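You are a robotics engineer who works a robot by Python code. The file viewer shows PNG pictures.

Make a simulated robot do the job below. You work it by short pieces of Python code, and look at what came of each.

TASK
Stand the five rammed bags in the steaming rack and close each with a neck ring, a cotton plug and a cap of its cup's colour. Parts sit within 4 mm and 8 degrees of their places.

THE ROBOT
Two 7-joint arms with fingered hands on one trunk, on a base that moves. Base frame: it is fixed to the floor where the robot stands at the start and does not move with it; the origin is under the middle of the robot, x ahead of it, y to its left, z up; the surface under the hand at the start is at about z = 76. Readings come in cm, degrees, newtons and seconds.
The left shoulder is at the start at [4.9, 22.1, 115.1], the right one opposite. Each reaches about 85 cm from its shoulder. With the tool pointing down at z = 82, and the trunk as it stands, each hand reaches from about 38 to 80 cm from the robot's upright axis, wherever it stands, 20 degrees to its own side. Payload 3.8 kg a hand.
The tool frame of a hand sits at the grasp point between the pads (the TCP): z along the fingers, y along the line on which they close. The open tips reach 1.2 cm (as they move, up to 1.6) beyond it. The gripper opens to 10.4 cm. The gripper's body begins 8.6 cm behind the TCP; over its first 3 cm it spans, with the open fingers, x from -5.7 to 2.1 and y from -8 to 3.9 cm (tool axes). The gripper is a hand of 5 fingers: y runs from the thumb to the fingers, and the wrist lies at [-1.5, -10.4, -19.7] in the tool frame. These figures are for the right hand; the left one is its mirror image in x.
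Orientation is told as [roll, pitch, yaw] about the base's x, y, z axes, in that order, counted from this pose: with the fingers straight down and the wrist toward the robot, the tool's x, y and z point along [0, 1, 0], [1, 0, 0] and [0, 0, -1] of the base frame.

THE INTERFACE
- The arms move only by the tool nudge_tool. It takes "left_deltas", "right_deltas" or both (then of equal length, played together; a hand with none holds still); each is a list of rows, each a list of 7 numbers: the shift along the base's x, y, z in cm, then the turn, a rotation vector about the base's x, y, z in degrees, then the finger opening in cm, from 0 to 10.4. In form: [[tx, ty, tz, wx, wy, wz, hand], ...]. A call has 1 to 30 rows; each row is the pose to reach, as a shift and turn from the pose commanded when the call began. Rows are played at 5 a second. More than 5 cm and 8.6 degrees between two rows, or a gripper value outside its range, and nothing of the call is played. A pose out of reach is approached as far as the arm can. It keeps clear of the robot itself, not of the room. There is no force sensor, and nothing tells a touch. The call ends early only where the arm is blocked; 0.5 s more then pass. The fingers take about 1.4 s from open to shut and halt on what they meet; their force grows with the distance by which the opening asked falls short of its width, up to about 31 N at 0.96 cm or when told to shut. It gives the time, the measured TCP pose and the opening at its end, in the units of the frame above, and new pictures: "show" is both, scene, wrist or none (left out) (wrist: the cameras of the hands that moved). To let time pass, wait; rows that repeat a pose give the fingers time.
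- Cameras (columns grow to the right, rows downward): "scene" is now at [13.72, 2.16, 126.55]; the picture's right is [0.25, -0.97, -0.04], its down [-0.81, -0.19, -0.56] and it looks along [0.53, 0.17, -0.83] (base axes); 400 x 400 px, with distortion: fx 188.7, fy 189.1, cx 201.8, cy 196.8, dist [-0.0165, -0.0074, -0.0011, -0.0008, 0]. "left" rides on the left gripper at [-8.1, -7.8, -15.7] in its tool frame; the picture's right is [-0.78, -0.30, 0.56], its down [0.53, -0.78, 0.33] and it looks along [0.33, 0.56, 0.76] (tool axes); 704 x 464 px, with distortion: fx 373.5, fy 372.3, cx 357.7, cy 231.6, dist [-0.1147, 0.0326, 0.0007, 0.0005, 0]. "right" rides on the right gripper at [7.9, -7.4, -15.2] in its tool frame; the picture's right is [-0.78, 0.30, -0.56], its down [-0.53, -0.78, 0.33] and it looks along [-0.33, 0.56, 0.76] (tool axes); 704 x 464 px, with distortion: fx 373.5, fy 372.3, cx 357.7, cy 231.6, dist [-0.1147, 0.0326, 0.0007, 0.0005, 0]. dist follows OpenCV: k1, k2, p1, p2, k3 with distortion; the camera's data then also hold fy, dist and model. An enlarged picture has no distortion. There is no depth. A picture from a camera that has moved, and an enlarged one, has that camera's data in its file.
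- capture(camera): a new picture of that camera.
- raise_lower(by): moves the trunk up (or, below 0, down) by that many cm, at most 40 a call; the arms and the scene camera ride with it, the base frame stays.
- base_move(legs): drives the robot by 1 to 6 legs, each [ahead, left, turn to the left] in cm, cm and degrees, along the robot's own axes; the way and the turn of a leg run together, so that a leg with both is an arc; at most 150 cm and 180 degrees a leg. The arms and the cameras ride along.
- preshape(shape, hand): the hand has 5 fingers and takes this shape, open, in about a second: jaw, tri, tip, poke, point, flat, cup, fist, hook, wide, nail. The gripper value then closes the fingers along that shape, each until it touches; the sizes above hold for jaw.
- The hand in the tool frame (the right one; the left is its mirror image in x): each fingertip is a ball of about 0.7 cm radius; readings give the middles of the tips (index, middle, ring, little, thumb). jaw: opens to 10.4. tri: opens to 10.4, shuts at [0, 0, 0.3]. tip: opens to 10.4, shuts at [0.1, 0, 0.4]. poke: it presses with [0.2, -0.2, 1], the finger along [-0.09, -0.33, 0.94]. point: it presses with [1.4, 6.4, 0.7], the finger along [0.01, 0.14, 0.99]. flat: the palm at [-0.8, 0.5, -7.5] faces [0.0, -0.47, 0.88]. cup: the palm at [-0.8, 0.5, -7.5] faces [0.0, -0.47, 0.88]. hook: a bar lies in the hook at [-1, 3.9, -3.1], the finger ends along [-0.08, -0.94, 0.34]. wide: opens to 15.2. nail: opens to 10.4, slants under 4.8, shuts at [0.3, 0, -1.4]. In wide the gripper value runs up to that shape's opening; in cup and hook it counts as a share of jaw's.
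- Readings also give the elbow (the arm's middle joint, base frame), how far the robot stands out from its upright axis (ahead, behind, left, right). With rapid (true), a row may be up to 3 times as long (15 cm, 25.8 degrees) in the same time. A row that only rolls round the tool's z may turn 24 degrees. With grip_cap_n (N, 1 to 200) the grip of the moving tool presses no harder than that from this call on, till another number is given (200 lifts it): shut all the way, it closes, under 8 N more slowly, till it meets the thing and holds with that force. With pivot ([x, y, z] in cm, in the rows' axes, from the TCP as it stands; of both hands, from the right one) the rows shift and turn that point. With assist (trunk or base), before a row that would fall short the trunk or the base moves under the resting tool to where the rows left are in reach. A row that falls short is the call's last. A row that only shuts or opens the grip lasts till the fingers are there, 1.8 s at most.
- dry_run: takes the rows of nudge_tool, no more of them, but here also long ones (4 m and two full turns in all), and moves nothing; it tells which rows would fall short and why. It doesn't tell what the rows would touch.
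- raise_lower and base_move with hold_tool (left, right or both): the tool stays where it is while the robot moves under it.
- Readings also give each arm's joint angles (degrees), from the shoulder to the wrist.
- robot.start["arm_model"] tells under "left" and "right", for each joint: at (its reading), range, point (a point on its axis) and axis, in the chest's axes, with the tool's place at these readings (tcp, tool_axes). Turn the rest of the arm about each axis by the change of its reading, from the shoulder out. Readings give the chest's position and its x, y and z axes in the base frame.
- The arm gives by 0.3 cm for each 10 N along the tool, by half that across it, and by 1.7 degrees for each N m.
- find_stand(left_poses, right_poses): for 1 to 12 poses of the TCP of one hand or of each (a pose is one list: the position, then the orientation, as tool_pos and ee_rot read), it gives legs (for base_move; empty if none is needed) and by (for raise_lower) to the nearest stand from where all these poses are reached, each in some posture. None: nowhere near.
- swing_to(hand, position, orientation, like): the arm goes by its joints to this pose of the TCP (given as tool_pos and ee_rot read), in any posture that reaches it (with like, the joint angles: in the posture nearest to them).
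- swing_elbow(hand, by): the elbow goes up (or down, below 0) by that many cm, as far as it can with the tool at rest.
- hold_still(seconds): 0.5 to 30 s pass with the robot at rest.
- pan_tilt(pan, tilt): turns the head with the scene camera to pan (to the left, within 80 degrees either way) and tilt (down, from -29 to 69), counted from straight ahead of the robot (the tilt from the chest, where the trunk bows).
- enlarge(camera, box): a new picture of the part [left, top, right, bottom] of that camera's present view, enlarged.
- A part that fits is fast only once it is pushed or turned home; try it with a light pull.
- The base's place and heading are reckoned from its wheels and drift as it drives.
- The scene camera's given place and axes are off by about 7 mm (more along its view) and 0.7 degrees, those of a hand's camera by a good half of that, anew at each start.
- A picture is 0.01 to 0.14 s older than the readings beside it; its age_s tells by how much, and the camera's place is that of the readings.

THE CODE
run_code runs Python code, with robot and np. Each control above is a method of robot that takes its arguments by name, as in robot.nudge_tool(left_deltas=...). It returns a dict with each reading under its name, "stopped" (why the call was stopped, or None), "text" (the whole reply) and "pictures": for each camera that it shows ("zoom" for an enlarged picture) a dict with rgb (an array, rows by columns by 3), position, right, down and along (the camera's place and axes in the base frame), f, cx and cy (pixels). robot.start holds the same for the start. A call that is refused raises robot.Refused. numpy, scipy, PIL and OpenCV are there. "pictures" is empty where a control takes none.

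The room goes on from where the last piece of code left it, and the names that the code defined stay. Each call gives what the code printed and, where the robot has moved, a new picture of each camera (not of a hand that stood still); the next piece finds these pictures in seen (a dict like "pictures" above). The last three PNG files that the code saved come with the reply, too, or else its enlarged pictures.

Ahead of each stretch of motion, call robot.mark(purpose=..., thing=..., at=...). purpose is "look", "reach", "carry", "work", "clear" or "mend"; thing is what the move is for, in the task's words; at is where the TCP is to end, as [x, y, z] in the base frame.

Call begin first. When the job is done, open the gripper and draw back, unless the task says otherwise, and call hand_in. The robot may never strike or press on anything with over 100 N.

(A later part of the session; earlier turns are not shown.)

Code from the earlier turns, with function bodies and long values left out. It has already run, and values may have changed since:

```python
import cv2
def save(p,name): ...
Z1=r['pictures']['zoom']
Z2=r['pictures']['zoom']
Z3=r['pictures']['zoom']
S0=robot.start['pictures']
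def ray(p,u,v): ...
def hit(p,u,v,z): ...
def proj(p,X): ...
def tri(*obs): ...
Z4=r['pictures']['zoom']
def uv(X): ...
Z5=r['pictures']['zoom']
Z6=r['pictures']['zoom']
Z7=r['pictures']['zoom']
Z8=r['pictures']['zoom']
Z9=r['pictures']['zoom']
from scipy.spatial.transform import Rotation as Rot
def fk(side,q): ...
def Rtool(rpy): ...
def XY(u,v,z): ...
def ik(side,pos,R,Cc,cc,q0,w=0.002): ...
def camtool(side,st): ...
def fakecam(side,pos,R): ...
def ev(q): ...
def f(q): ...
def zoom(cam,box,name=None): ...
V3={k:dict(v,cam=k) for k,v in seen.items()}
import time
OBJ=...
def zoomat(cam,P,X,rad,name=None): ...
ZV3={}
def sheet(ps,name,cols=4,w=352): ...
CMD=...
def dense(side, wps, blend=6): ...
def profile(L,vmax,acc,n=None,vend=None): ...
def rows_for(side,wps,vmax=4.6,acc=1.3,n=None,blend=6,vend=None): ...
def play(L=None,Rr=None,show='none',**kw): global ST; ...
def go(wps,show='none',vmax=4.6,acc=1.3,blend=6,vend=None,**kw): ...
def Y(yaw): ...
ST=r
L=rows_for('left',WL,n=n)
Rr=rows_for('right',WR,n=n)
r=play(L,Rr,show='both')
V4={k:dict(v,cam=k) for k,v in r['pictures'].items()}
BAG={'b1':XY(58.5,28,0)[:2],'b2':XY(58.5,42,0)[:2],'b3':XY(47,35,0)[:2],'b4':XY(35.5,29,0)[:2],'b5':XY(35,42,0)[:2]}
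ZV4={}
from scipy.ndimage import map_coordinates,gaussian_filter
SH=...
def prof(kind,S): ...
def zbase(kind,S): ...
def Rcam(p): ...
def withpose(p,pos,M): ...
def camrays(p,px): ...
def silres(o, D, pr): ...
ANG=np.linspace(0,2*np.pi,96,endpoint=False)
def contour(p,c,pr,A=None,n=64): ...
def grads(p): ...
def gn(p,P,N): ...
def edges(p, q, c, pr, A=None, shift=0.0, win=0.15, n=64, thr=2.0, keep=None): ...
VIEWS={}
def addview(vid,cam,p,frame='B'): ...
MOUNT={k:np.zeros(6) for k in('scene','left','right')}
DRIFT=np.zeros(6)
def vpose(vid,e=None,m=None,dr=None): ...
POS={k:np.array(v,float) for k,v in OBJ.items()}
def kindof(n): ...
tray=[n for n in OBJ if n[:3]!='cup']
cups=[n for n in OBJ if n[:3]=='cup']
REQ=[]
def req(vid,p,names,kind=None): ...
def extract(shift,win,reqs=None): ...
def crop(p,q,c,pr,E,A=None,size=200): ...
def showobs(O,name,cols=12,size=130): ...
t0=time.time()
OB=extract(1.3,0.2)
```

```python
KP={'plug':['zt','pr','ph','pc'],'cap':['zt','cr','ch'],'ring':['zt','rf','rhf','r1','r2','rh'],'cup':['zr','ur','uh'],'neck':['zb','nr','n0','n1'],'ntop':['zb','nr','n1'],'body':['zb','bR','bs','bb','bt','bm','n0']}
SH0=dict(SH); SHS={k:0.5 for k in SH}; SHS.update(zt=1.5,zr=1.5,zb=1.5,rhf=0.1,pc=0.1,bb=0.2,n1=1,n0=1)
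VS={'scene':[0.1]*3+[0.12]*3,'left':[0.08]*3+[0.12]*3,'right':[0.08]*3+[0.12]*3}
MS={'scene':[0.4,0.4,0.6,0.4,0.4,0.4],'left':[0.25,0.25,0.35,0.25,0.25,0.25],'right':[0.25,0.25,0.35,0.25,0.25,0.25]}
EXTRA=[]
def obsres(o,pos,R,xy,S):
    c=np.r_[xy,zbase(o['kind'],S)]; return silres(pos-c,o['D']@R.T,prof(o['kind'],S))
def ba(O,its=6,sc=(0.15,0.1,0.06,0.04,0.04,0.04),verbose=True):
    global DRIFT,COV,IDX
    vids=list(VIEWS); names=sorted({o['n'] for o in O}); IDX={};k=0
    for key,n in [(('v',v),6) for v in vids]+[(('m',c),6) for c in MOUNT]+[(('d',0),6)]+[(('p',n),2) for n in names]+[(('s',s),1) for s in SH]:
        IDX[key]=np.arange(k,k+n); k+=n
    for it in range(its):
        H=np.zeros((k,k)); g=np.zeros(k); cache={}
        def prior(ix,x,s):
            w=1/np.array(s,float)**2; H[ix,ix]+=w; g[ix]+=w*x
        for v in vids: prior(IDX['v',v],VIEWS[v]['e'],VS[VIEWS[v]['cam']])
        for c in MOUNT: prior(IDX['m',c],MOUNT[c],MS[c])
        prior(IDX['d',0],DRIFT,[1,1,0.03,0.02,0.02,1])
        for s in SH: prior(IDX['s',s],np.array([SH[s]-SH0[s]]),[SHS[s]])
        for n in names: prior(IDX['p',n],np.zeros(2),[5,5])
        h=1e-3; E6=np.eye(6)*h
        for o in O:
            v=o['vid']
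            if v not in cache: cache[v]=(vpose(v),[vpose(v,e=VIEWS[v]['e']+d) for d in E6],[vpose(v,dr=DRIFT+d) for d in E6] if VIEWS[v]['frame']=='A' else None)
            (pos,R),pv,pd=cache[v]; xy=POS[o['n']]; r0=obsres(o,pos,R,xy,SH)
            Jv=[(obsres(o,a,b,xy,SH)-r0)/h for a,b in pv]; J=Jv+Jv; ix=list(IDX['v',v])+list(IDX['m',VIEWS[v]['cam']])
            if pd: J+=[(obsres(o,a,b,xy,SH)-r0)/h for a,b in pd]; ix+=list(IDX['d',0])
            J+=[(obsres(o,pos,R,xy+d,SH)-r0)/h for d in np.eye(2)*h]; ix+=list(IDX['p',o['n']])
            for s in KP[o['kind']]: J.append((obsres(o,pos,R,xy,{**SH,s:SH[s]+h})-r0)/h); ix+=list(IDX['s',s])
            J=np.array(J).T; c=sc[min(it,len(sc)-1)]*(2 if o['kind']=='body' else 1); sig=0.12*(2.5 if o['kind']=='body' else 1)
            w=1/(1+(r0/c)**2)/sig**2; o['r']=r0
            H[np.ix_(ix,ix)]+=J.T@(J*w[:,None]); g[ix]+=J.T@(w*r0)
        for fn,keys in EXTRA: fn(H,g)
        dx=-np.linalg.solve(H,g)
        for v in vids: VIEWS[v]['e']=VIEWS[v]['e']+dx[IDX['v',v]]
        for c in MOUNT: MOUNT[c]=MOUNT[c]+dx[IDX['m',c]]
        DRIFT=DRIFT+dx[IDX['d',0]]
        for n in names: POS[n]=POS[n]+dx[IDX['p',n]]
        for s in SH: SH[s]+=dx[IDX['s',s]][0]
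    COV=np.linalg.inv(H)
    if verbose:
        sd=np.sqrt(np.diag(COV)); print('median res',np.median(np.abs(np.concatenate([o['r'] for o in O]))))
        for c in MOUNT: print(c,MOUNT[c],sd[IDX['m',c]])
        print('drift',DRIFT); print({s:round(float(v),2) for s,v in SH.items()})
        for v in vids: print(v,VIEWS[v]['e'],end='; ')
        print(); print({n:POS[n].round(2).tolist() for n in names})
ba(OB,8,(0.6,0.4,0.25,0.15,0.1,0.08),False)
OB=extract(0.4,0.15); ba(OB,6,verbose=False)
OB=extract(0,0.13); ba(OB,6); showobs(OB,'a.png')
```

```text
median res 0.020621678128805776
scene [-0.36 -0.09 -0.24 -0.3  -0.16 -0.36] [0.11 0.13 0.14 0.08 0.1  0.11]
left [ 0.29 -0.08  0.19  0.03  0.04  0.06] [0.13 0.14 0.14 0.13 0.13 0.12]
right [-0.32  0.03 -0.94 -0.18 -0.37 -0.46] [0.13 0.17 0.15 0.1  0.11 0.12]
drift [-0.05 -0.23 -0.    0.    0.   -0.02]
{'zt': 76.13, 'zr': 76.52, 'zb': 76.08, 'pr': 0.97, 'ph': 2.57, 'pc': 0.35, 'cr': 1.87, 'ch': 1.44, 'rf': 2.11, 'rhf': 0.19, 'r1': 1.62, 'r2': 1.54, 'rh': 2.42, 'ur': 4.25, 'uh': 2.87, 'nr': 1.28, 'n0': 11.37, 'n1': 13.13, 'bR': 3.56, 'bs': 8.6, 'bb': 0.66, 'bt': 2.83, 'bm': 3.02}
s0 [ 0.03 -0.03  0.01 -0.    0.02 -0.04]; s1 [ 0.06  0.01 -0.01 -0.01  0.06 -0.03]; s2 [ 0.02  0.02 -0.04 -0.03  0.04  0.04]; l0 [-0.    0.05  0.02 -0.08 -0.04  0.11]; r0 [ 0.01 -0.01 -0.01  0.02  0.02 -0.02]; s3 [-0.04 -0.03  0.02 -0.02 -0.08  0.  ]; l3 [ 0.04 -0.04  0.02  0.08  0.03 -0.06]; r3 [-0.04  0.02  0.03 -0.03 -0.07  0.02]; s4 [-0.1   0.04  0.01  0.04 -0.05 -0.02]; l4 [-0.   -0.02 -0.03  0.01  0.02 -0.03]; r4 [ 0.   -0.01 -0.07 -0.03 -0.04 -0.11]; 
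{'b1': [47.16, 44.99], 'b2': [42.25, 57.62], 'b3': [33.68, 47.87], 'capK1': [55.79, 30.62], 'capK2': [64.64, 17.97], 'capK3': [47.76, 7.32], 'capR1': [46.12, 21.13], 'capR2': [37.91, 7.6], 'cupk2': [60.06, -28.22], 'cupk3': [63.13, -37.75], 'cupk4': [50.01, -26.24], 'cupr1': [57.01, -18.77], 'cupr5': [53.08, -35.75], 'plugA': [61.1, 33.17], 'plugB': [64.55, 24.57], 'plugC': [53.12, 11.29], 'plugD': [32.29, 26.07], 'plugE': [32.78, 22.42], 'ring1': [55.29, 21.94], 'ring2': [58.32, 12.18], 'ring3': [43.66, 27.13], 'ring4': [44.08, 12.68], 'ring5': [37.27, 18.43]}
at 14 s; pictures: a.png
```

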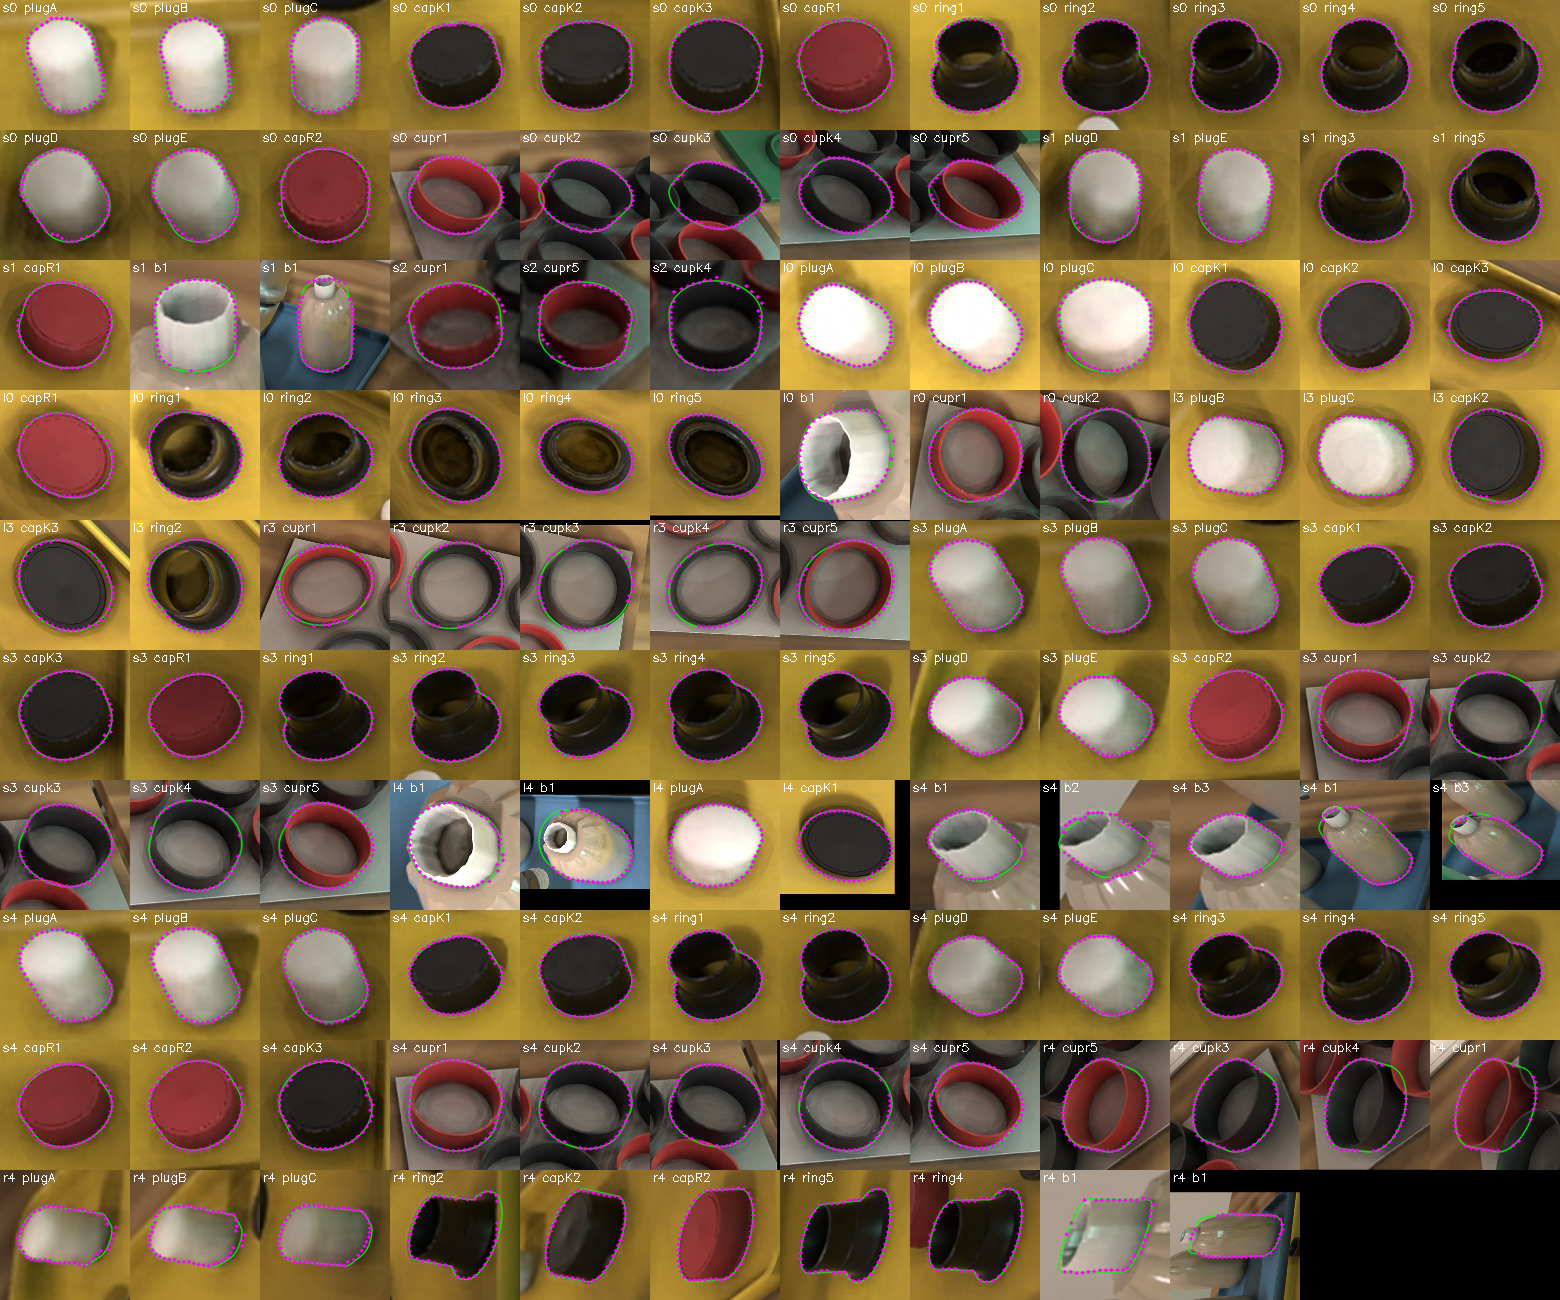

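```python
def tipsworld(st,side='left',pose=None):
    p,R=pose or (np.array(st[side+'_tool_pos']),Rtool(st[side+'_ee_rot'])); return np.array(st[side+'_fingertips'])@R.T+p
def drawballs(p,q,X,r=0.7):
    im=np.asarray(p['rgb']).astype(np.uint8).copy()
    for x in X:
        d=x-q['position']; d/=np.linalg.norm(d); a=np.cross(d,[0,0,1.]); a/=np.linalg.norm(a); b=np.cross(d,a)
        P=proj(q,x+r*(np.outer(np.cos(ANG),a)+np.outer(np.sin(ANG),b)))
        if np.abs(P).max()<3000: cv2.polylines(im,[np.round(P*16).astype(np.int32)],True,(0,255,0),1,cv2.LINE_AA,4)
    return im
Tw=tipsworld(ST)[[0,1,4]]
sheet([drawballs(ZV4[k],withpose(ZV4[k],*vpose(v)),Tw) for k,v in(('l_tips','l4'),('l_thumb','l4'),('s_hand','s4'))],'a.png',2,704)
print(Tw)
```

```text
[[50.52 46.83 96.31]
 [49.17 47.9  96.37]
 [44.78 41.26 96.41]]
at 14 s; pictures: a.png
```

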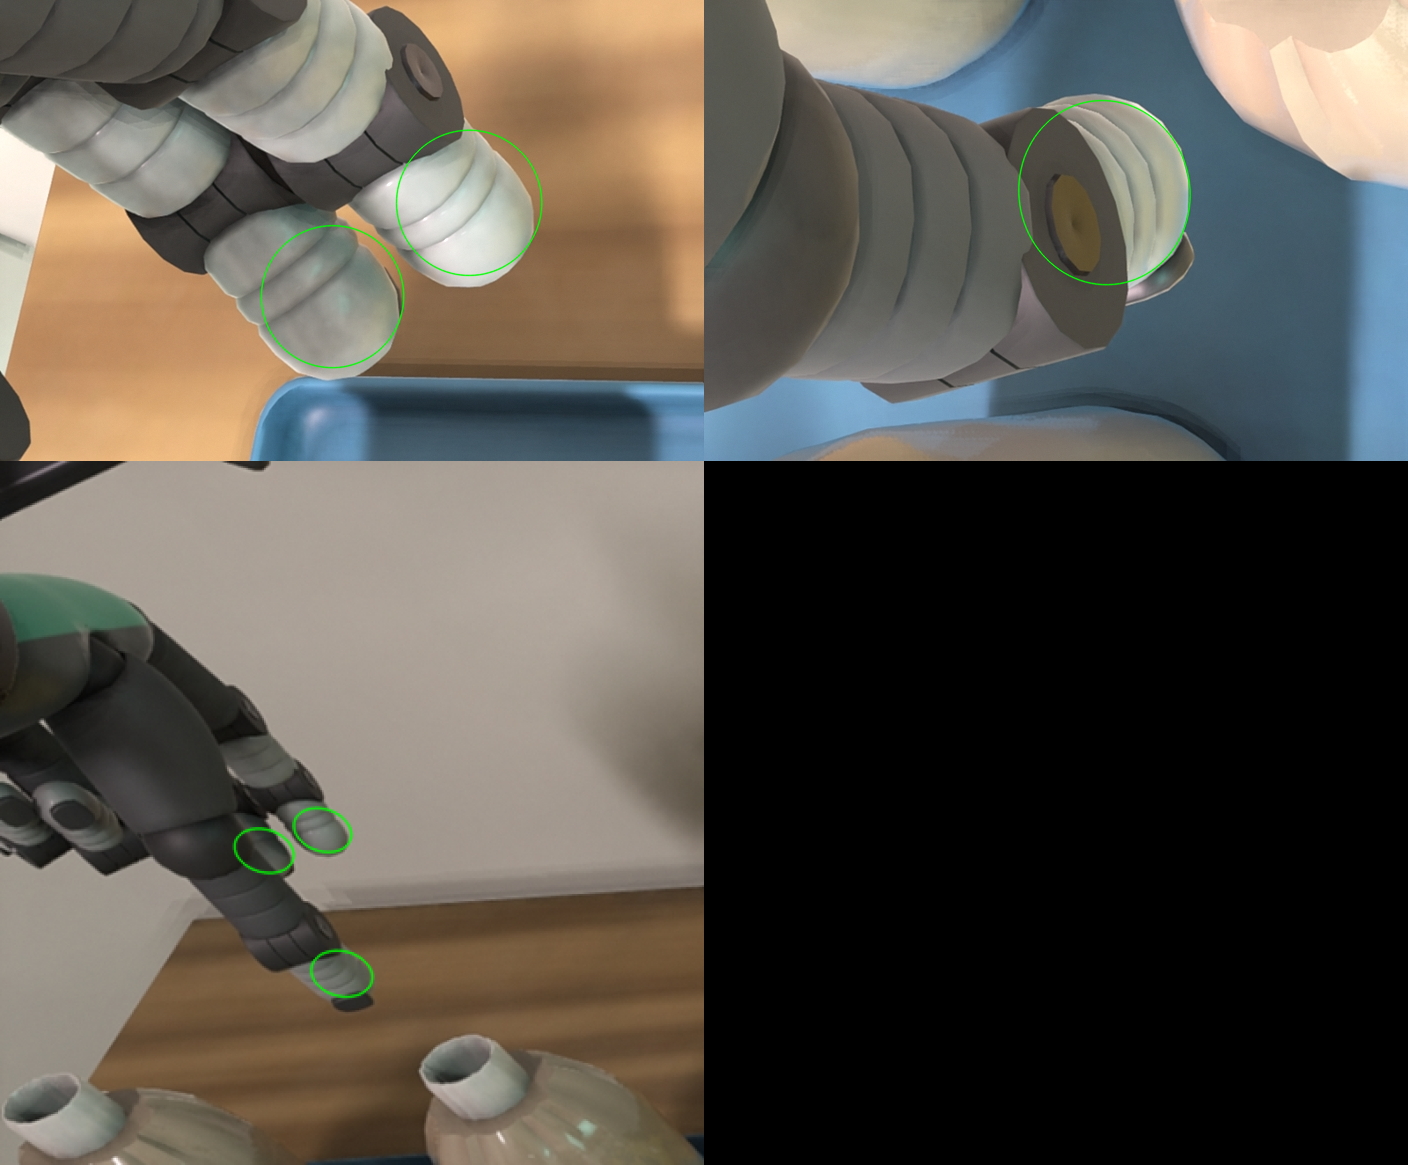

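```python
def close_rows(rows,g=0.0):
    e=rows[-1].copy(); e[6]=g; return np.vstack([rows,e])
DEV=np.array([0,0,-0.15])
tg=np.r_[POS['b1'],88.75]-0.1*Y(50)[:,1]-DEV
robot.mark(purpose='reach',thing='rammed bag',at=tg.tolist())
rows=rows_for('left',[(tg+[0,0,3.5],Y(50),5.2,2),(tg,Y(50),4.4)],vmax=2.5,acc=0.9,vend=0.4)
r=play(close_rows(rows),show='both',grip_cap_n=22); print(r['left_fingertips'])
def snap(r,tag):
    out={}
    for cam in('left','scene','right'):
        p=r['pictures'].get(cam) or robot.capture(camera=cam)['pictures'][cam]
        p=dict(p,cam=cam); vid=cam[0]+str(tag); addview(vid,cam,p); out[cam]=p; p['vid']=vid
    return out
def cq(p,vid): return withpose(p,*vpose(vid))
V5=snap(r,5)
za=zoom('left',[290,235,500,400]); zb=zoom('scene',[10,135,85,210]); 
sheet([za,zb],'a.png',2,704)
```

```text
t 17.3 L [47.23, 44.85, 89.04] [0.2, 0.0, 50.1] gap 1.67 dev [ 0.13 -0.06  0.14] [0.13 0.15 0.1 ] stopped None
[[-1.02, 1.27, 0.39], [0.73, 1.64, 0.34], [2.52, -0.72, -6.25], [3.65, -0.7, -6.64], [-0.16, -1.79, 0.29]]
at 17 s; pictures: scene, left, a.png
```

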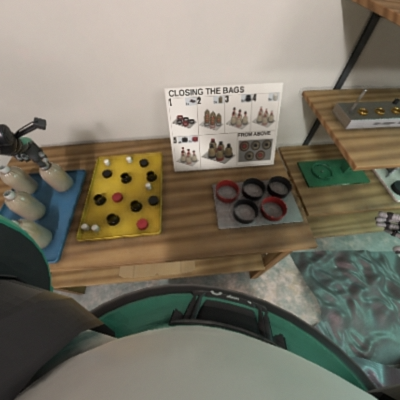

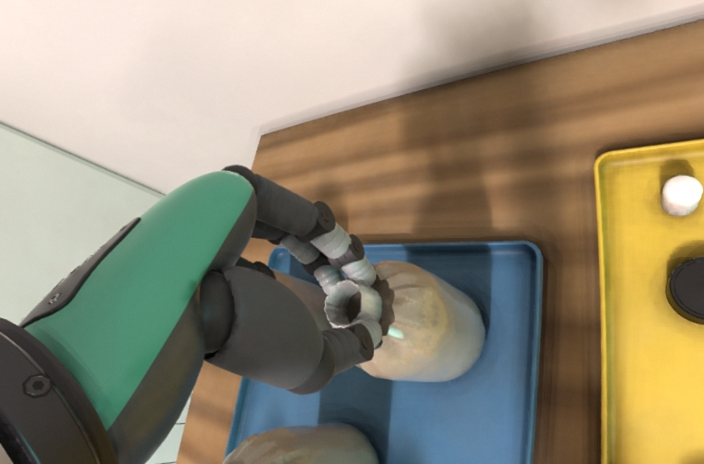

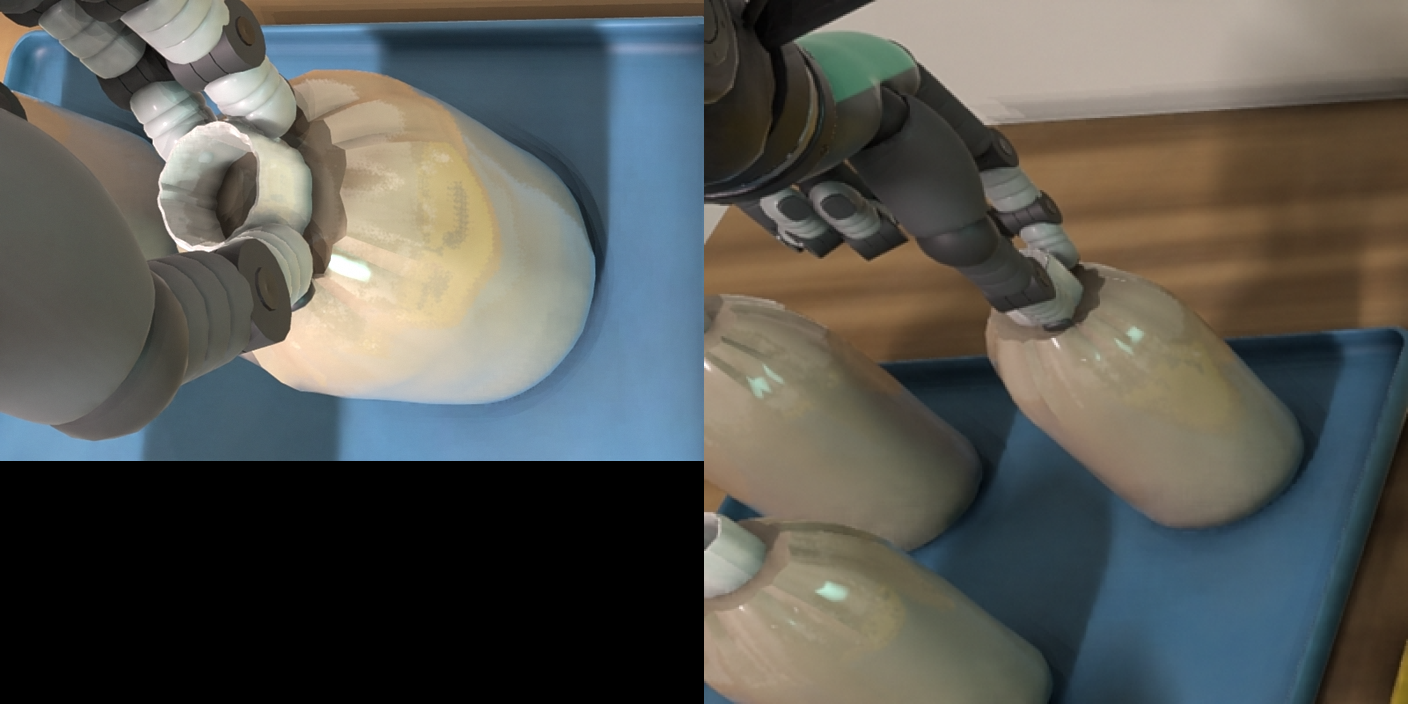

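```python
def circum(ft):
    P=np.array(ft)[[0,1,4],:2]; A=2*(P[1:]-P[0]); b=(P[1:]**2).sum(1)-(P[0]**2).sum(); c=np.linalg.solve(A,b); return c,np.linalg.norm(P[0]-c)
print(circum(r['left_fingertips']))
ZV5={'l_bag':za,'l_tray':zoom('left',[600,160,704,340]),'l_b3':zoom('left',[215,400,390,464])}
def dry(rows):
    t=robot.dry_run(left_deltas=np.asarray(rows).tolist())['text']; print(len(rows),t.split('\n')[0]); return t.startswith('every row')
p0=CMD['left'][0].copy(); yk=-38
hv=np.r_[POS['cupk3'],p0[2]+4.8]-Y(yk)[:,:2]@circum(r['left_fingertips'])[0]
robot.mark(purpose='carry',thing='rammed bag',at=(hv-[0,0,4.4]).tolist())
rows=rows_for('left',[(p0+[0,0,7.5],Y(50),0,5),(hv+[0,0,2.7],Y(yk),0,6),(hv,Y(yk),0)],vmax=4.6,acc=1.1)
if dry(rows) and len(rows)<=30:
    r=play(rows,show='both'); print(r['text']); V6=snap(r,6); save(V6['right'],'a.png')
```

```text
(array([ 0.17, -0.05]), np.float64(1.7756141716794687))
24 every row is in reach
t 22.6 L [63.15, -38.08, 93.52] [-0.2, 0.0, -38.0] gap 0.02 dev [ 0.09 -0.16 -0.18] [-0.16  0.12  0.  ] stopped None
time: 22.6
left_tool_pos: [63.15, -38.08, 93.52]
left_ee_rot: [-0.2, 0.0, -38.0]
left_finger_gap: 0.02
left_shape: tri
left_fingertips: [[-0.89, -0.02, 0.19], [0.95, -0.64, -0.17], [2.52, -0.61, -6.44], [3.56, -0.7, -6.99], [-0.12, 1.07, -0.22]]
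left_joint angles: [66.3, -6.6, -67.1, 55.4, 42.1, -58.8, 19.7]
left_elbow: [34.8, -4.8, 113.07]
right_tool_pos: [41.48, -58.07, 95.59]
right_ee_rot: [68.6, 20.4, -12.8]
right_finger_gap: 10.37
right_shape: jaw
right_fingertips: [[0.6, 5.76, 0.29], [-1.05, 5.91, 0.38], [-2.74, 5.87, 0.0], [-4.3, 5.72, -1.94], [0.03, -5.87, 0.16]]
right_joint angles: [-23.6, 31.0, 40.0, 104.7, 97.6, -76.2, 22.8]
right_elbow: [0.84, -59.75, 102.04]
left joints allow a turn about the tool's z of: [40.0, -50.0]
trunk travel left (down, up): [-31.9, 13.8]
robot x, y, heading: [6.68, -20.69, 0.3]
stands out: [62.2, 37.4, 35.3, 60.2]
chest position: [4.94, -21.06, 124.82]
chest axes: [[0.9987, 0.0059, -0.0513], [-0.0059, 1.0, 0.0001], [0.0513, 0.0002, 0.9987]]
head pan, tilt: [12.0, 54.1]
at 23 s; pictures: scene, left, a.png
```

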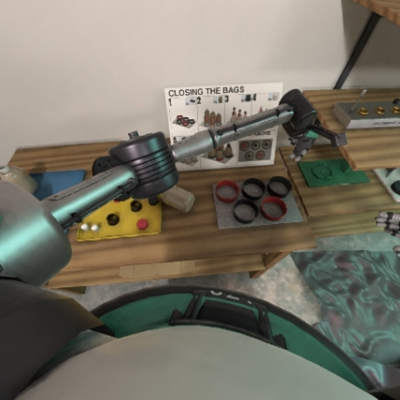

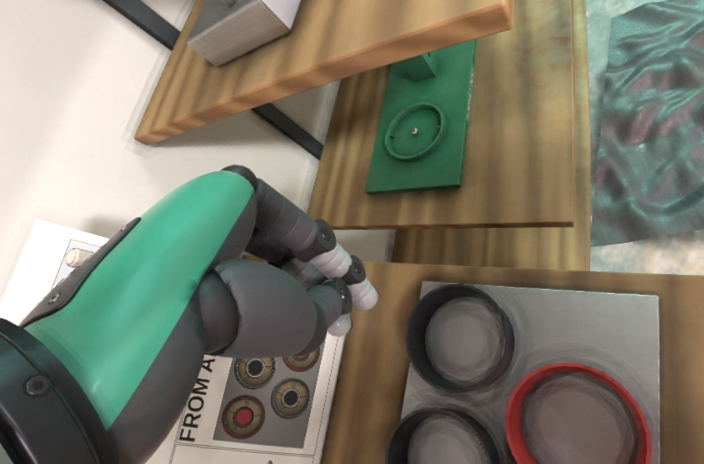

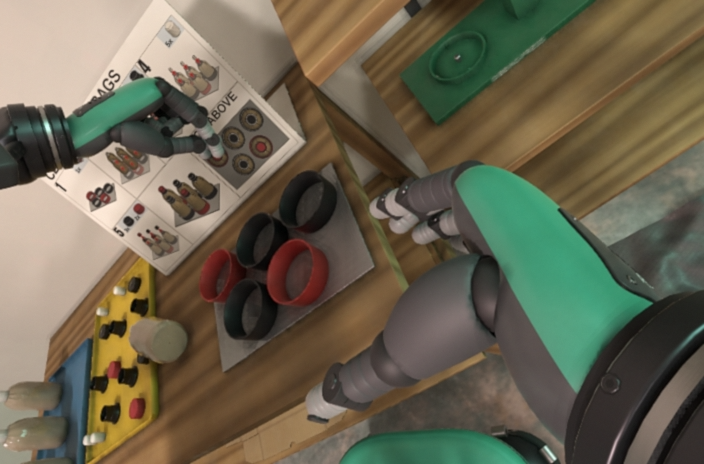

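```python
ZV6={}
ZV6['s1']=zoom('scene',[130,165,215,250]); ZV6['s2']=zoom('scene',[70,150,170,250]); ZV6['r1']=zoom('right',[60,290,240,410]); ZV6['r2']=zoom('right',[60,260,240,460])
ZV6['l_k3']=zoom('left',[380,270,560,400]); ZV6['l_r5']=zoom('left',[490,350,670,464])
sheet([ZV6['s1'],ZV6['s2']],'a.png',2,600); sheet([ZV6['r1'],ZV6['r2']],'b.png',2,704)
```

```text
at 23 s; pictures: a.png, b.png
```

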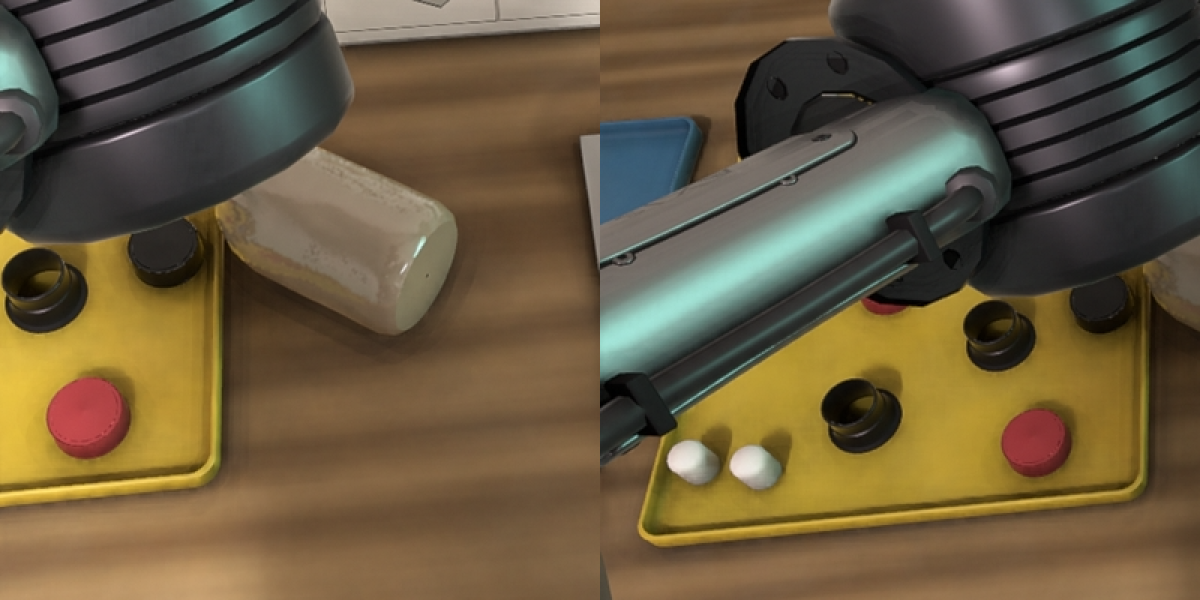

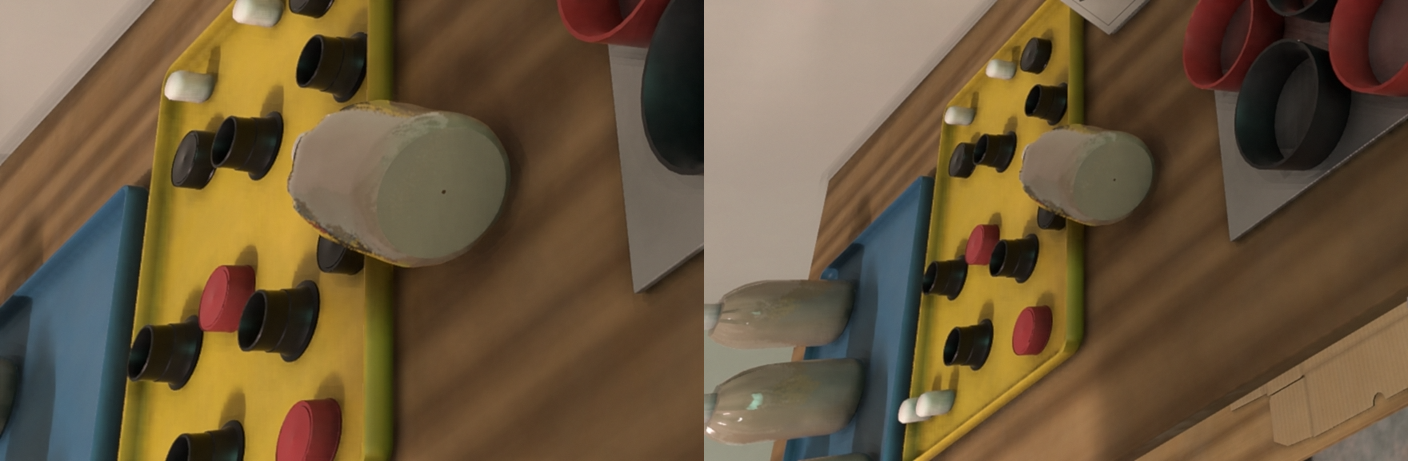

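```python
for a,b in(('s3','s4'),('s4','s5'),('s4','s6'),('r4','r5'),('r4','r6')):
    print(a,b,VIEWS[b]['pos']-VIEWS[a]['pos'],Rot.from_matrix(VIEWS[b]['R']@VIEWS[a]['R'].T).as_rotvec(degrees=True))
# add the new views to the calibration
req('l5',ZV5['l_tray'],['plugA']); req('l5',ZV5['l_bag'],['b1'],'body'); req('l5',ZV5['l_b3'],['b3'],'body'); req('l6',ZV6['l_k3'],['cupk3']); req('l6',ZV6['l_r5'],['cupr5'])
ZV6['s_rack']=zoom('scene',[210,160,296,232]); ZV6['r_rack']=zoom('right',[150,160,400,350])
req('s6',ZV6['s_rack'],cups); req('s6',ZV6['s2'],['plugD','plugE','ring5','ring4','capR2']); req('r6',ZV6['r_rack'],['cupr5','cupk3','cupk4','cupr1']); req('r6',ZV6['r1'],['plugA','ring2','ring4'])
n0=len(OB); OB+=extract(0.4,0.15,REQ[118:]); ba(OB,5,verbose=False); OB=extract(0,0.13); ba(OB,5,sc=(0.08,0.05,0.04))
def axisR(a):
    a=np.array(a,float)/np.linalg.norm(a); w=np.cross([0,0,1.],a); s=np.linalg.norm(w)
    return np.eye(3) if s<1e-9 else Rot.from_rotvec(w/s*np.arctan2(s,a[2])).as_matrix()
def fitpose(obs,c,a=(0,0,1),sig=(5,5,5,30),steps=((0.6,0.25),(0,0.15),(0,0.1)),name=None,zc=0.0,cs=0.05,size=260,ret=False):
    # obs: (picture, corrected pose picture, profile[,keep]); c: base point, a: axis; sig: priors xyz, tilt (deg); zc: height of the point that the prior holds
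    A0=axisR(a); m0=np.array(c,float)+A0[:,2]*zc; x=np.zeros(5); sg=np.array([*sig[:3],sig[3],sig[3]],float)
    def pose(x):
        A=A0@Rot.from_rotvec([x[3],x[4],0],degrees=True).as_matrix(); return m0+x[:3]-A[:,2]*zc,A
    for sh,win in steps:
        cc,A=pose(x); Es=[edges(o[0],o[1],cc,o[2],A,shift=sh,win=win,n=72,keep=(o[3] if len(o)>3 else None)) for o in obs]
        Ds=[camrays(o[0],E)@Rcam(o[1]).T if len(E) else np.zeros((0,3)) for o,E in zip(obs,Es)]
        def res(x):
            cc,A=pose(x); return np.concatenate([silres(A.T@(o[1]['position']-cc),D@A,o[2]) for o,D in zip(obs,Ds)])
        for it,k in enumerate((4,2,1,1,1,1)):
            r0=res(x); J=np.array([(res(x+d)-r0)/1e-3 for d in np.eye(5)*1e-3]).T; w=1/(1+(r0/(cs*k))**2)/0.1**2
            H=J.T@(J*w[:,None])+np.diag(1/sg**2); x=x-np.linalg.solve(H,J.T@(w*r0)+x/sg**2)
    cc,A=pose(x); ims=[crop(o[0],o[1],cc,o[2],E,A,size) for o,E in zip(obs,Es)]
    if name: sheet(ims,name,min(len(ims),5),size)
    r0=res(x); info=dict(sd=np.sqrt(np.diag(np.linalg.inv(H))),med=round(float(np.median(np.abs(r0))),3),n=len(r0),ims=ims)
    return cc,A[:,2],info
SH.update(bt=2.2,bm=3.1); 
qs_=cq(ZV6['s1'],'s6'); qr_=cq(ZV6['r1'],'r6')
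B0,e=tri((qs_,428/1.5,273/1.5),(qr_,444,191)); print('bottom',B0,e)
nk=hit(qs_,262/1.5,190/1.5,B0[2]+0.9); a0=(nk-B0)/np.linalg.norm(nk-B0); print(a0)
cB,aB,inf=fitpose([(ZV6['s1'],qs_,prof('body',SH)),(ZV6['r1'],qr_,prof('body',SH))],B0,a0,sig=(0.15,0.15,0.15,10),steps=((0,0.6),(0,0.3),(0,0.2)),name='a.png',cs=0.1,size=500)
print(cB,aB,uv(cB),uv(aB),inf['sd'],inf['med'])
print('card',[uv(tri((cq(V3['scene'],'s3'),*a),(cq(V4['right'],'r4'),*b))[0]) for a,b in(((174,171),(165,274)),((274,164),(305,143)),((165,89),(39,176)))])
```

```text
s3 s4 [-0.03 -0.01  0.06] [ 0.   -0.03  0.01]
s4 s5 [-0.01  0.01  0.  ] [-0. -0.  0.]
s4 s6 [ 0.   -0.02 -0.03] [0.01 0.01 0.  ]
r4 r5 [ 0.01  0.01 -0.02] [-0.01 -0.    0.  ]
r4 r6 [ 0.02 -0.02 -0.04] [ 0.01  0.   -0.01]
median res 0.02117203777346366
scene [-0.35  0.   -0.37 -0.28 -0.17 -0.37] [0.1  0.12 0.12 0.08 0.09 0.1 ]
left [0.33 0.05 0.06 0.05 0.04 0.07] [0.12 0.13 0.12 0.12 0.12 0.11]
right [-0.17  0.04 -1.14 -0.22 -0.44 -0.52] [0.11 0.15 0.13 0.08 0.09 0.1 ]
drift [-0.06 -0.25 -0.    0.    0.   -0.02]
{'zt': 76.18, 'zr': 76.49, 'zb': 76.14, 'pr': 0.97, 'ph': 2.54, 'pc': 0.34, 'cr': 1.87, 'ch': 1.44, 'rf': 2.11, 'rhf': 0.16, 'r1': 1.64, 'r2': 1.53, 'rh': 2.43, 'ur': 4.24, 'uh': 2.92, 'nr': 1.27, 'n0': 11.41, 'n1': 13.11, 'bR': 3.57, 'bs': 8.61, 'bb': 0.66, 'bt': 2.72, 'bm': 2.98}
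s0 [ 0.03 -0.03  0.02 -0.    0.02 -0.04]; s1 [ 0.02  0.   -0.   -0.    0.01 -0.02]; s2 [ 0.05  0.01 -0.03 -0.02  0.09  0.06]; l0 [-0.01  0.02  0.02 -0.06 -0.05  0.07]; r0 [-0.01 -0.01 -0.01  0.02 -0.02 -0.01]; s3 [-0.03 -0.02  0.   -0.03 -0.06 -0.  ]; l3 [ 0.05 -0.06  0.01  0.11  0.05 -0.09]; r3 [-0.02  0.02  0.02 -0.04 -0.04 -0.01]; s4 [-0.08  0.04 -0.01  0.03 -0.02 -0.02]; l4 [-0.04 -0.01 -0.02  0.   -0.04 -0.04]; r4 [-0.01 -0.   -0.05 -0.01 -0.01 -0.05]; l5 [ 0.06 -0.01 -0.02  0.01  0.07  0.03]; s5 [0. 0. 0. 0. 0. 0.]; r5 [0. 0. 0. 0. 0. 0.]; l6 [-0.02  0.07  0.   -0.06 -0.01  0.05]; s6 [-0.02  0.    0.01 -0.   -0.05 -0.01]; r6 [ 0.03 -0.01 -0.02 -0.02 -0.03 -0.04]; 
{'b1': [47.02, 44.95], 'b2': [42.06, 57.44], 'b3': [33.53, 47.8], 'capK1': [55.65, 30.55], 'capK2': [64.52, 17.91], 'capK3': [47.63, 7.25], 'capR1': [45.98, 21.07], 'capR2': [37.77, 7.53], 'cupk2': [59.98, -28.32], 'cupk3': [63.05, -37.86], 'cupk4': [49.92, -26.35], 'cupr1': [56.92, -18.83], 'cupr5': [52.98, -35.85], 'plugA': [60.97, 33.11], 'plugB': [64.43, 24.52], 'plugC': [52.99, 11.24], 'plugD': [32.15, 26.01], 'plugE': [32.64, 22.36], 'ring1': [55.16, 21.88], 'ring2': [58.2, 12.12], 'ring3': [43.52, 27.07], 'ring4': [43.95, 12.61], 'ring5': [37.13, 18.37]}
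bottom [47.79 -7.21 79.4 ] [0.04, 0.04]
[0.26 0.96 0.09]
[47.72 -7.18 79.48] [ 0.27  0.96 -0.02] [ 43.28 -21.35  79.48] [ 0.55  0.83 -0.02] [0.02 0.02 0.04 0.36 0.28] 0.042
card [array([ 61.75, -15.32,  76.41]), array([ 61.05, -57.38,  76.6 ]), array([ 76.42, -15.7 , 102.08])]
at 23 s; pictures: a.png
```

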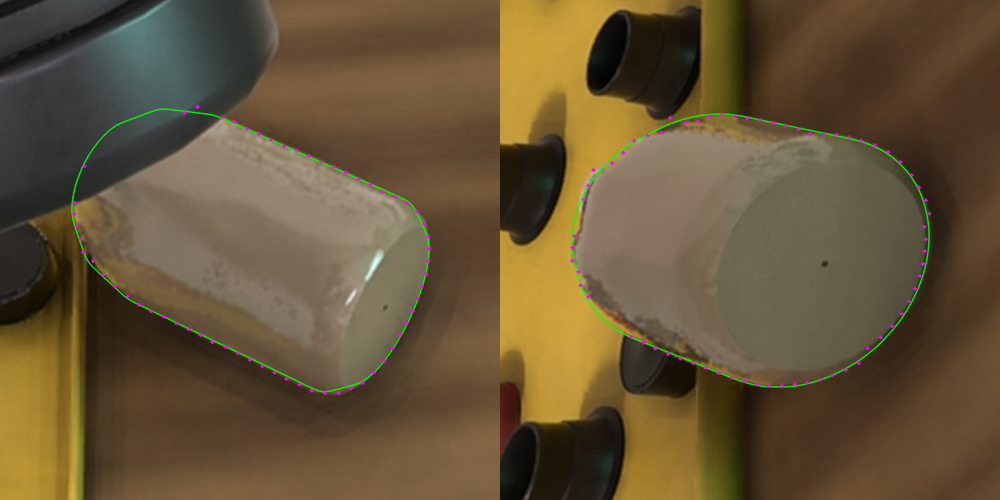

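```python
q2=cq(ZV6['s1'],'s6')
print('tray rim',[uv(hit(q2,u/1.5,v/1.5,77.1)) for u,v in((221,250),(217,460))])
Zh=np.array([0,0,1.]); aH=np.array([aB[0],aB[1],0]); aH/=np.linalg.norm(aH)
def Rtilt(yaw,al):
    R=Y(yaw); x,y=R[:,0],R[:,1]; c,s=np.cos(np.radians(al)),np.sin(np.radians(al))
    return np.array([x*c-Zh*s,y,-Zh*c-x*s]).T
yB=np.degrees(np.arctan2(aH[1],aH[0]))-90; AL=50
Rg=Rtilt(yB,AL); tg=np.r_[cB[:2],79.45]+aH*6.2+Zh*0.2
FT=np.array(robot.start['left_fingertips']); print(yB,tg,[uv(x) for x in FT@Rg.T+tg])
Cc=np.array(ST['chest axes']).T; cc=np.array(ST['chest position'])
q=np.array(ST['left_joint angles'])
q1,e,el=ik('left',tg,Rg,Cc,cc,np.array([10,30,0,90,30,-60,0.])); print(q1,e,el)
for yw in(-50,-65,-80,-95):
    q2_,e,el=ik('left',np.r_[POS['cupk3'],82.7],Rtilt(yw,AL-90),Cc,cc,q); print(yw,q2_,round(e,2),el)
rows=rows_for('left',[(tg+[0,0,16]+[6,-12,0],Rtilt(-25,30),10.4,8),(tg+[0,0,7],Rg,10.4,2),(tg,Rg,10.4)]); dry(rows)
```

```text
tray rim [array([ 47.16, -10.58,  77.1 ]), array([ 35.32, -10.75,  77.1 ])]
-15.96291142992446 [49.43 -1.22 79.65] [array([ 51.15, -19.88,  79.9 ]), array([ 51.87, -19.06,  78.57]), array([ 52.73, -17.95,  77.52]), array([ 53.83, -15.76,  77.56]), array([ 41.77, -13.02,  79.52])]
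[  4.54  13.88  11.73  81.03  72.46 -75.13 -22.91] 0.001027975730216587 [12.42  8.69 96.53]
-50 [ 60.56 -18.74 -93.28  39.76   8.2  -50.61  28.37] 0.0 [ 31.32 -10.97 110.21]
-65 [ 59.78  -8.77 -90.46  52.05  10.26 -41.64  15.01] 0.0 [ 32.59  -6.16 109.09]
-80 [ 61.26  -2.59 -91.06  56.51  22.95 -29.71  -3.69] 0.0 [ 33.49  -3.05 109.35]
-95 [ 66.6    0.05 -97.95  54.92  57.84 -17.43 -37.77] 0.0 [ 34.79  -1.68 111.33]
14 every row is in reach
at 23 s; pictures: scene
```

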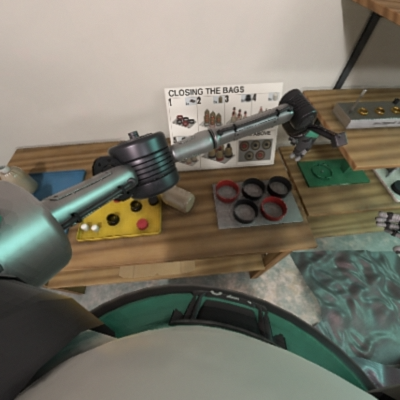

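```python
robot.mark(purpose='mend',thing='dropped rammed bag',at=tg.tolist())
r=robot.preshape(shape='jaw',hand='left'); CMD['left'][2]=10.4
r=go([(tg+[6,-12,15],Rtilt(-25,30),10.4,10),(tg+[0,0,7],Rg,10.4)],show='both'); print(r['left_joint angles'],r['left_elbow'])
V7=snap(r,7)
ZV7={'l1':zoom('left',[300,200,704,464],'a.png'),'s1':zoom('scene',[110,150,210,250],'b.png'),'r1':zoom('right',[40,240,260,420],'c.png')}
```

```text
t 27.0 L [49.37, -1.44, 86.9] [-49.9, -0.4, -15.7] gap 9.41 dev [-0.06 -0.22  0.25] [-0.01 -0.41  0.26] stopped None
[10.7, 59.0, -30.5, 95.3, 116.4, -40.1, -14.1] [13.13, 25.26, 108.61]
at 29 s; pictures: scene, left, a.png, b.png, c.png
```

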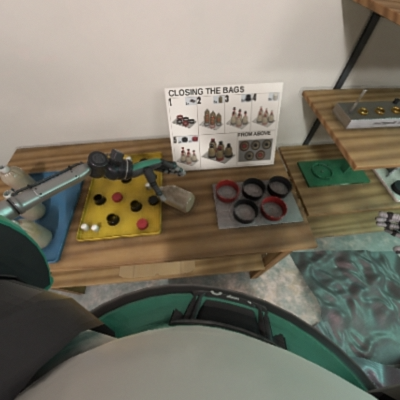

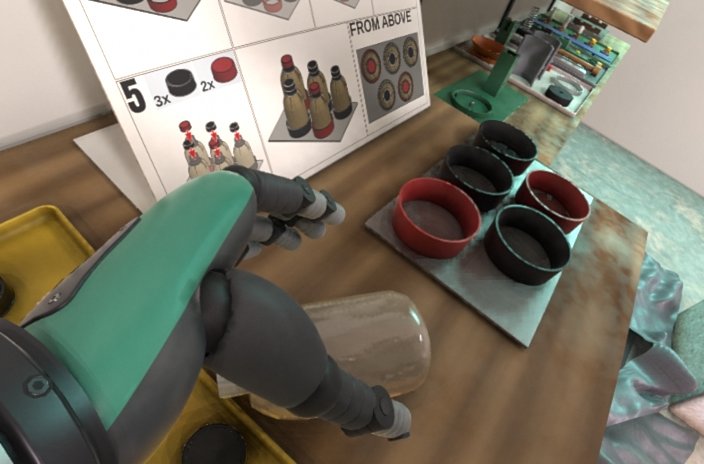

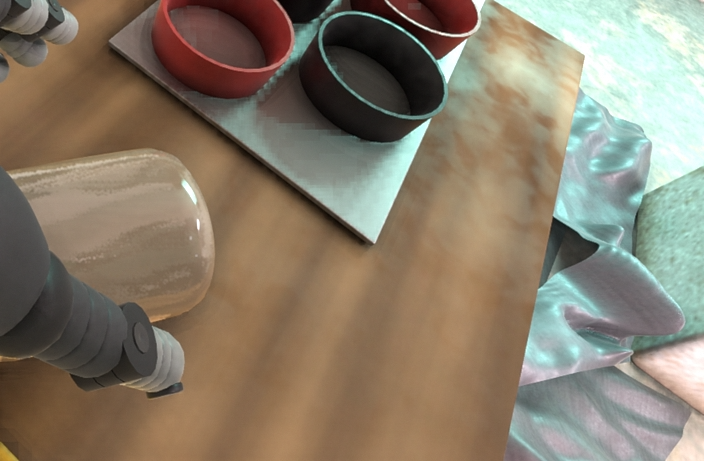

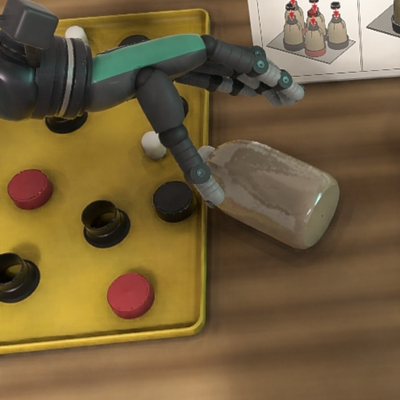

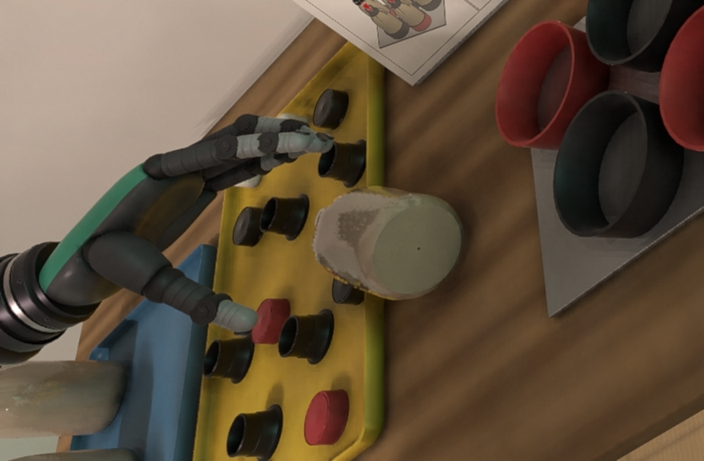

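```python
rr=robot.capture(camera='left'); print({k:v for k,v in rr.items() if k not in('pictures','text')}); print(rr['pictures']['left']['position'],V7['left']['position'])
ZV7['l2']=zoom('left',[380,110,610,295]); ZV7['l3']=zoom('left',[160,400,280,464]); ZV7['s_rack']=zoom('scene',[210,160,296,232])
k0=len(REQ); req('l7',ZV7['l2'],['cupr1','cupk4','cupk2','cupr5']); req('l7',ZV7['l3'],['capK3']); req('s7',ZV7['s_rack'],cups); req('s7',ZV7['s1'],['capR1','capR2','ring4']); req('r7',ZV7['r1'],['ring4','capR2','ring1','capK2','cupk4'])
OB+=extract(0.4,0.15,REQ[k0:]); ba(OB,5,verbose=False); OB=extract(0,0.13); ba(OB,5,sc=(0.08,0.05,0.04)); showobs(OB[-18:],'b.png',9,160)
pb=prof('body',{**SH,'bt':2.2,'bm':3.1})
cB,aB,inf=fitpose([(ZV7[k],cq(ZV7[k],v),pb) for k,v in(('l1','l7'),('s1','s7'),('r1','r7'))],cB,aB,sig=(0.5,0.5,0.5,10),steps=((0,0.4),(0,0.3),(0,0.2)),name='a.png',cs=0.1,size=400)
print(cB,aB,inf['sd'],inf['med'])
```

```text
{'stopped': None, 'taken': ''}
[ 43.6    7.05 103.16] [ 43.59   7.22 103.04]
median res 0.021884531551237485
scene [-0.34  0.02 -0.37 -0.26 -0.17 -0.34] [0.09 0.11 0.1  0.08 0.08 0.08]
left [ 0.34 -0.03  0.05  0.04  0.02  0.1 ] [0.1  0.11 0.08 0.1  0.11 0.1 ]
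right [-0.12  0.05 -1.21 -0.21 -0.44 -0.5 ] [0.1  0.14 0.11 0.08 0.08 0.09]
drift [-0.06 -0.24 -0.    0.    0.   -0.02]
{'zt': 76.17, 'zr': 76.43, 'zb': 76.17, 'pr': 0.97, 'ph': 2.54, 'pc': 0.34, 'cr': 1.86, 'ch': 1.45, 'rf': 2.11, 'rhf': 0.16, 'r1': 1.63, 'r2': 1.53, 'rh': 2.43, 'ur': 4.23, 'uh': 2.98, 'nr': 1.27, 'n0': 11.41, 'n1': 13.07, 'bR': 3.58, 'bs': 8.56, 'bb': 0.64, 'bt': 2.67, 'bm': 2.96}
s0 [ 0.04 -0.03  0.02  0.01  0.02 -0.04]; s1 [ 0.03 -0.01 -0.01  0.01  0.02 -0.03]; s2 [ 0.05  0.01 -0.03 -0.02  0.08  0.06]; l0 [-0.01  0.04  0.02 -0.07 -0.05  0.08]; r0 [-0.02 -0.    0.    0.01 -0.03 -0.01]; s3 [-0.02 -0.02  0.   -0.03 -0.05  0.  ]; l3 [ 0.05 -0.06  0.01  0.1   0.06 -0.08]; r3 [-0.01  0.02 -0.   -0.04 -0.04 -0.01]; s4 [-0.08  0.04 -0.01  0.03 -0.01 -0.01]; l4 [-0.04 -0.01 -0.02  0.   -0.03 -0.04]; r4 [-0.01  0.   -0.04  0.   -0.   -0.04]; l5 [ 0.06  0.   -0.02  0.01  0.07  0.02]; s5 [0. 0. 0. 0. 0. 0.]; r5 [0. 0. 0. 0. 0. 0.]; l6 [-0.01  0.06 -0.   -0.07 -0.01  0.03]; s6 [-0.02  0.    0.   -0.   -0.04 -0.  ]; r6 [ 0.03 -0.   -0.   -0.   -0.03 -0.03]; l7 [-0.02 -0.03  0.    0.04 -0.03  0.01]; s7 [-0.02  0.01  0.   -0.01 -0.03 -0.01]; r7 [-0.   -0.01 -0.02 -0.02 -0.   -0.02]; 
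{'b1': [47.07, 44.97], 'b2': [42.08, 57.38], 'b3': [33.57, 47.83], 'capK1': [55.7, 30.56], 'capK2': [64.56, 17.9], 'capK3': [47.65, 7.25], 'capR1': [46.01, 21.07], 'capR2': [37.79, 7.52], 'cupk2': [59.99, -28.36], 'cupk3': [63.07, -37.89], 'cupk4': [49.93, -26.36], 'cupr1': [56.94, -18.83], 'cupr5': [53.0, -35.86], 'plugA': [61.03, 33.12], 'plugB': [64.48, 24.52], 'plugC': [53.02, 11.23], 'plugD': [32.19, 26.03], 'plugE': [32.67, 22.37], 'ring1': [55.2, 21.88], 'ring2': [58.23, 12.12], 'ring3': [43.56, 27.08], 'ring4': [43.98, 12.61], 'ring5': [37.16, 18.37]}
[47.73 -7.14 79.55] [ 0.28  0.96 -0.03] [0.02 0.01 0.04 0.31 0.26] 0.038
at 32 s; pictures: b.png, a.png
```

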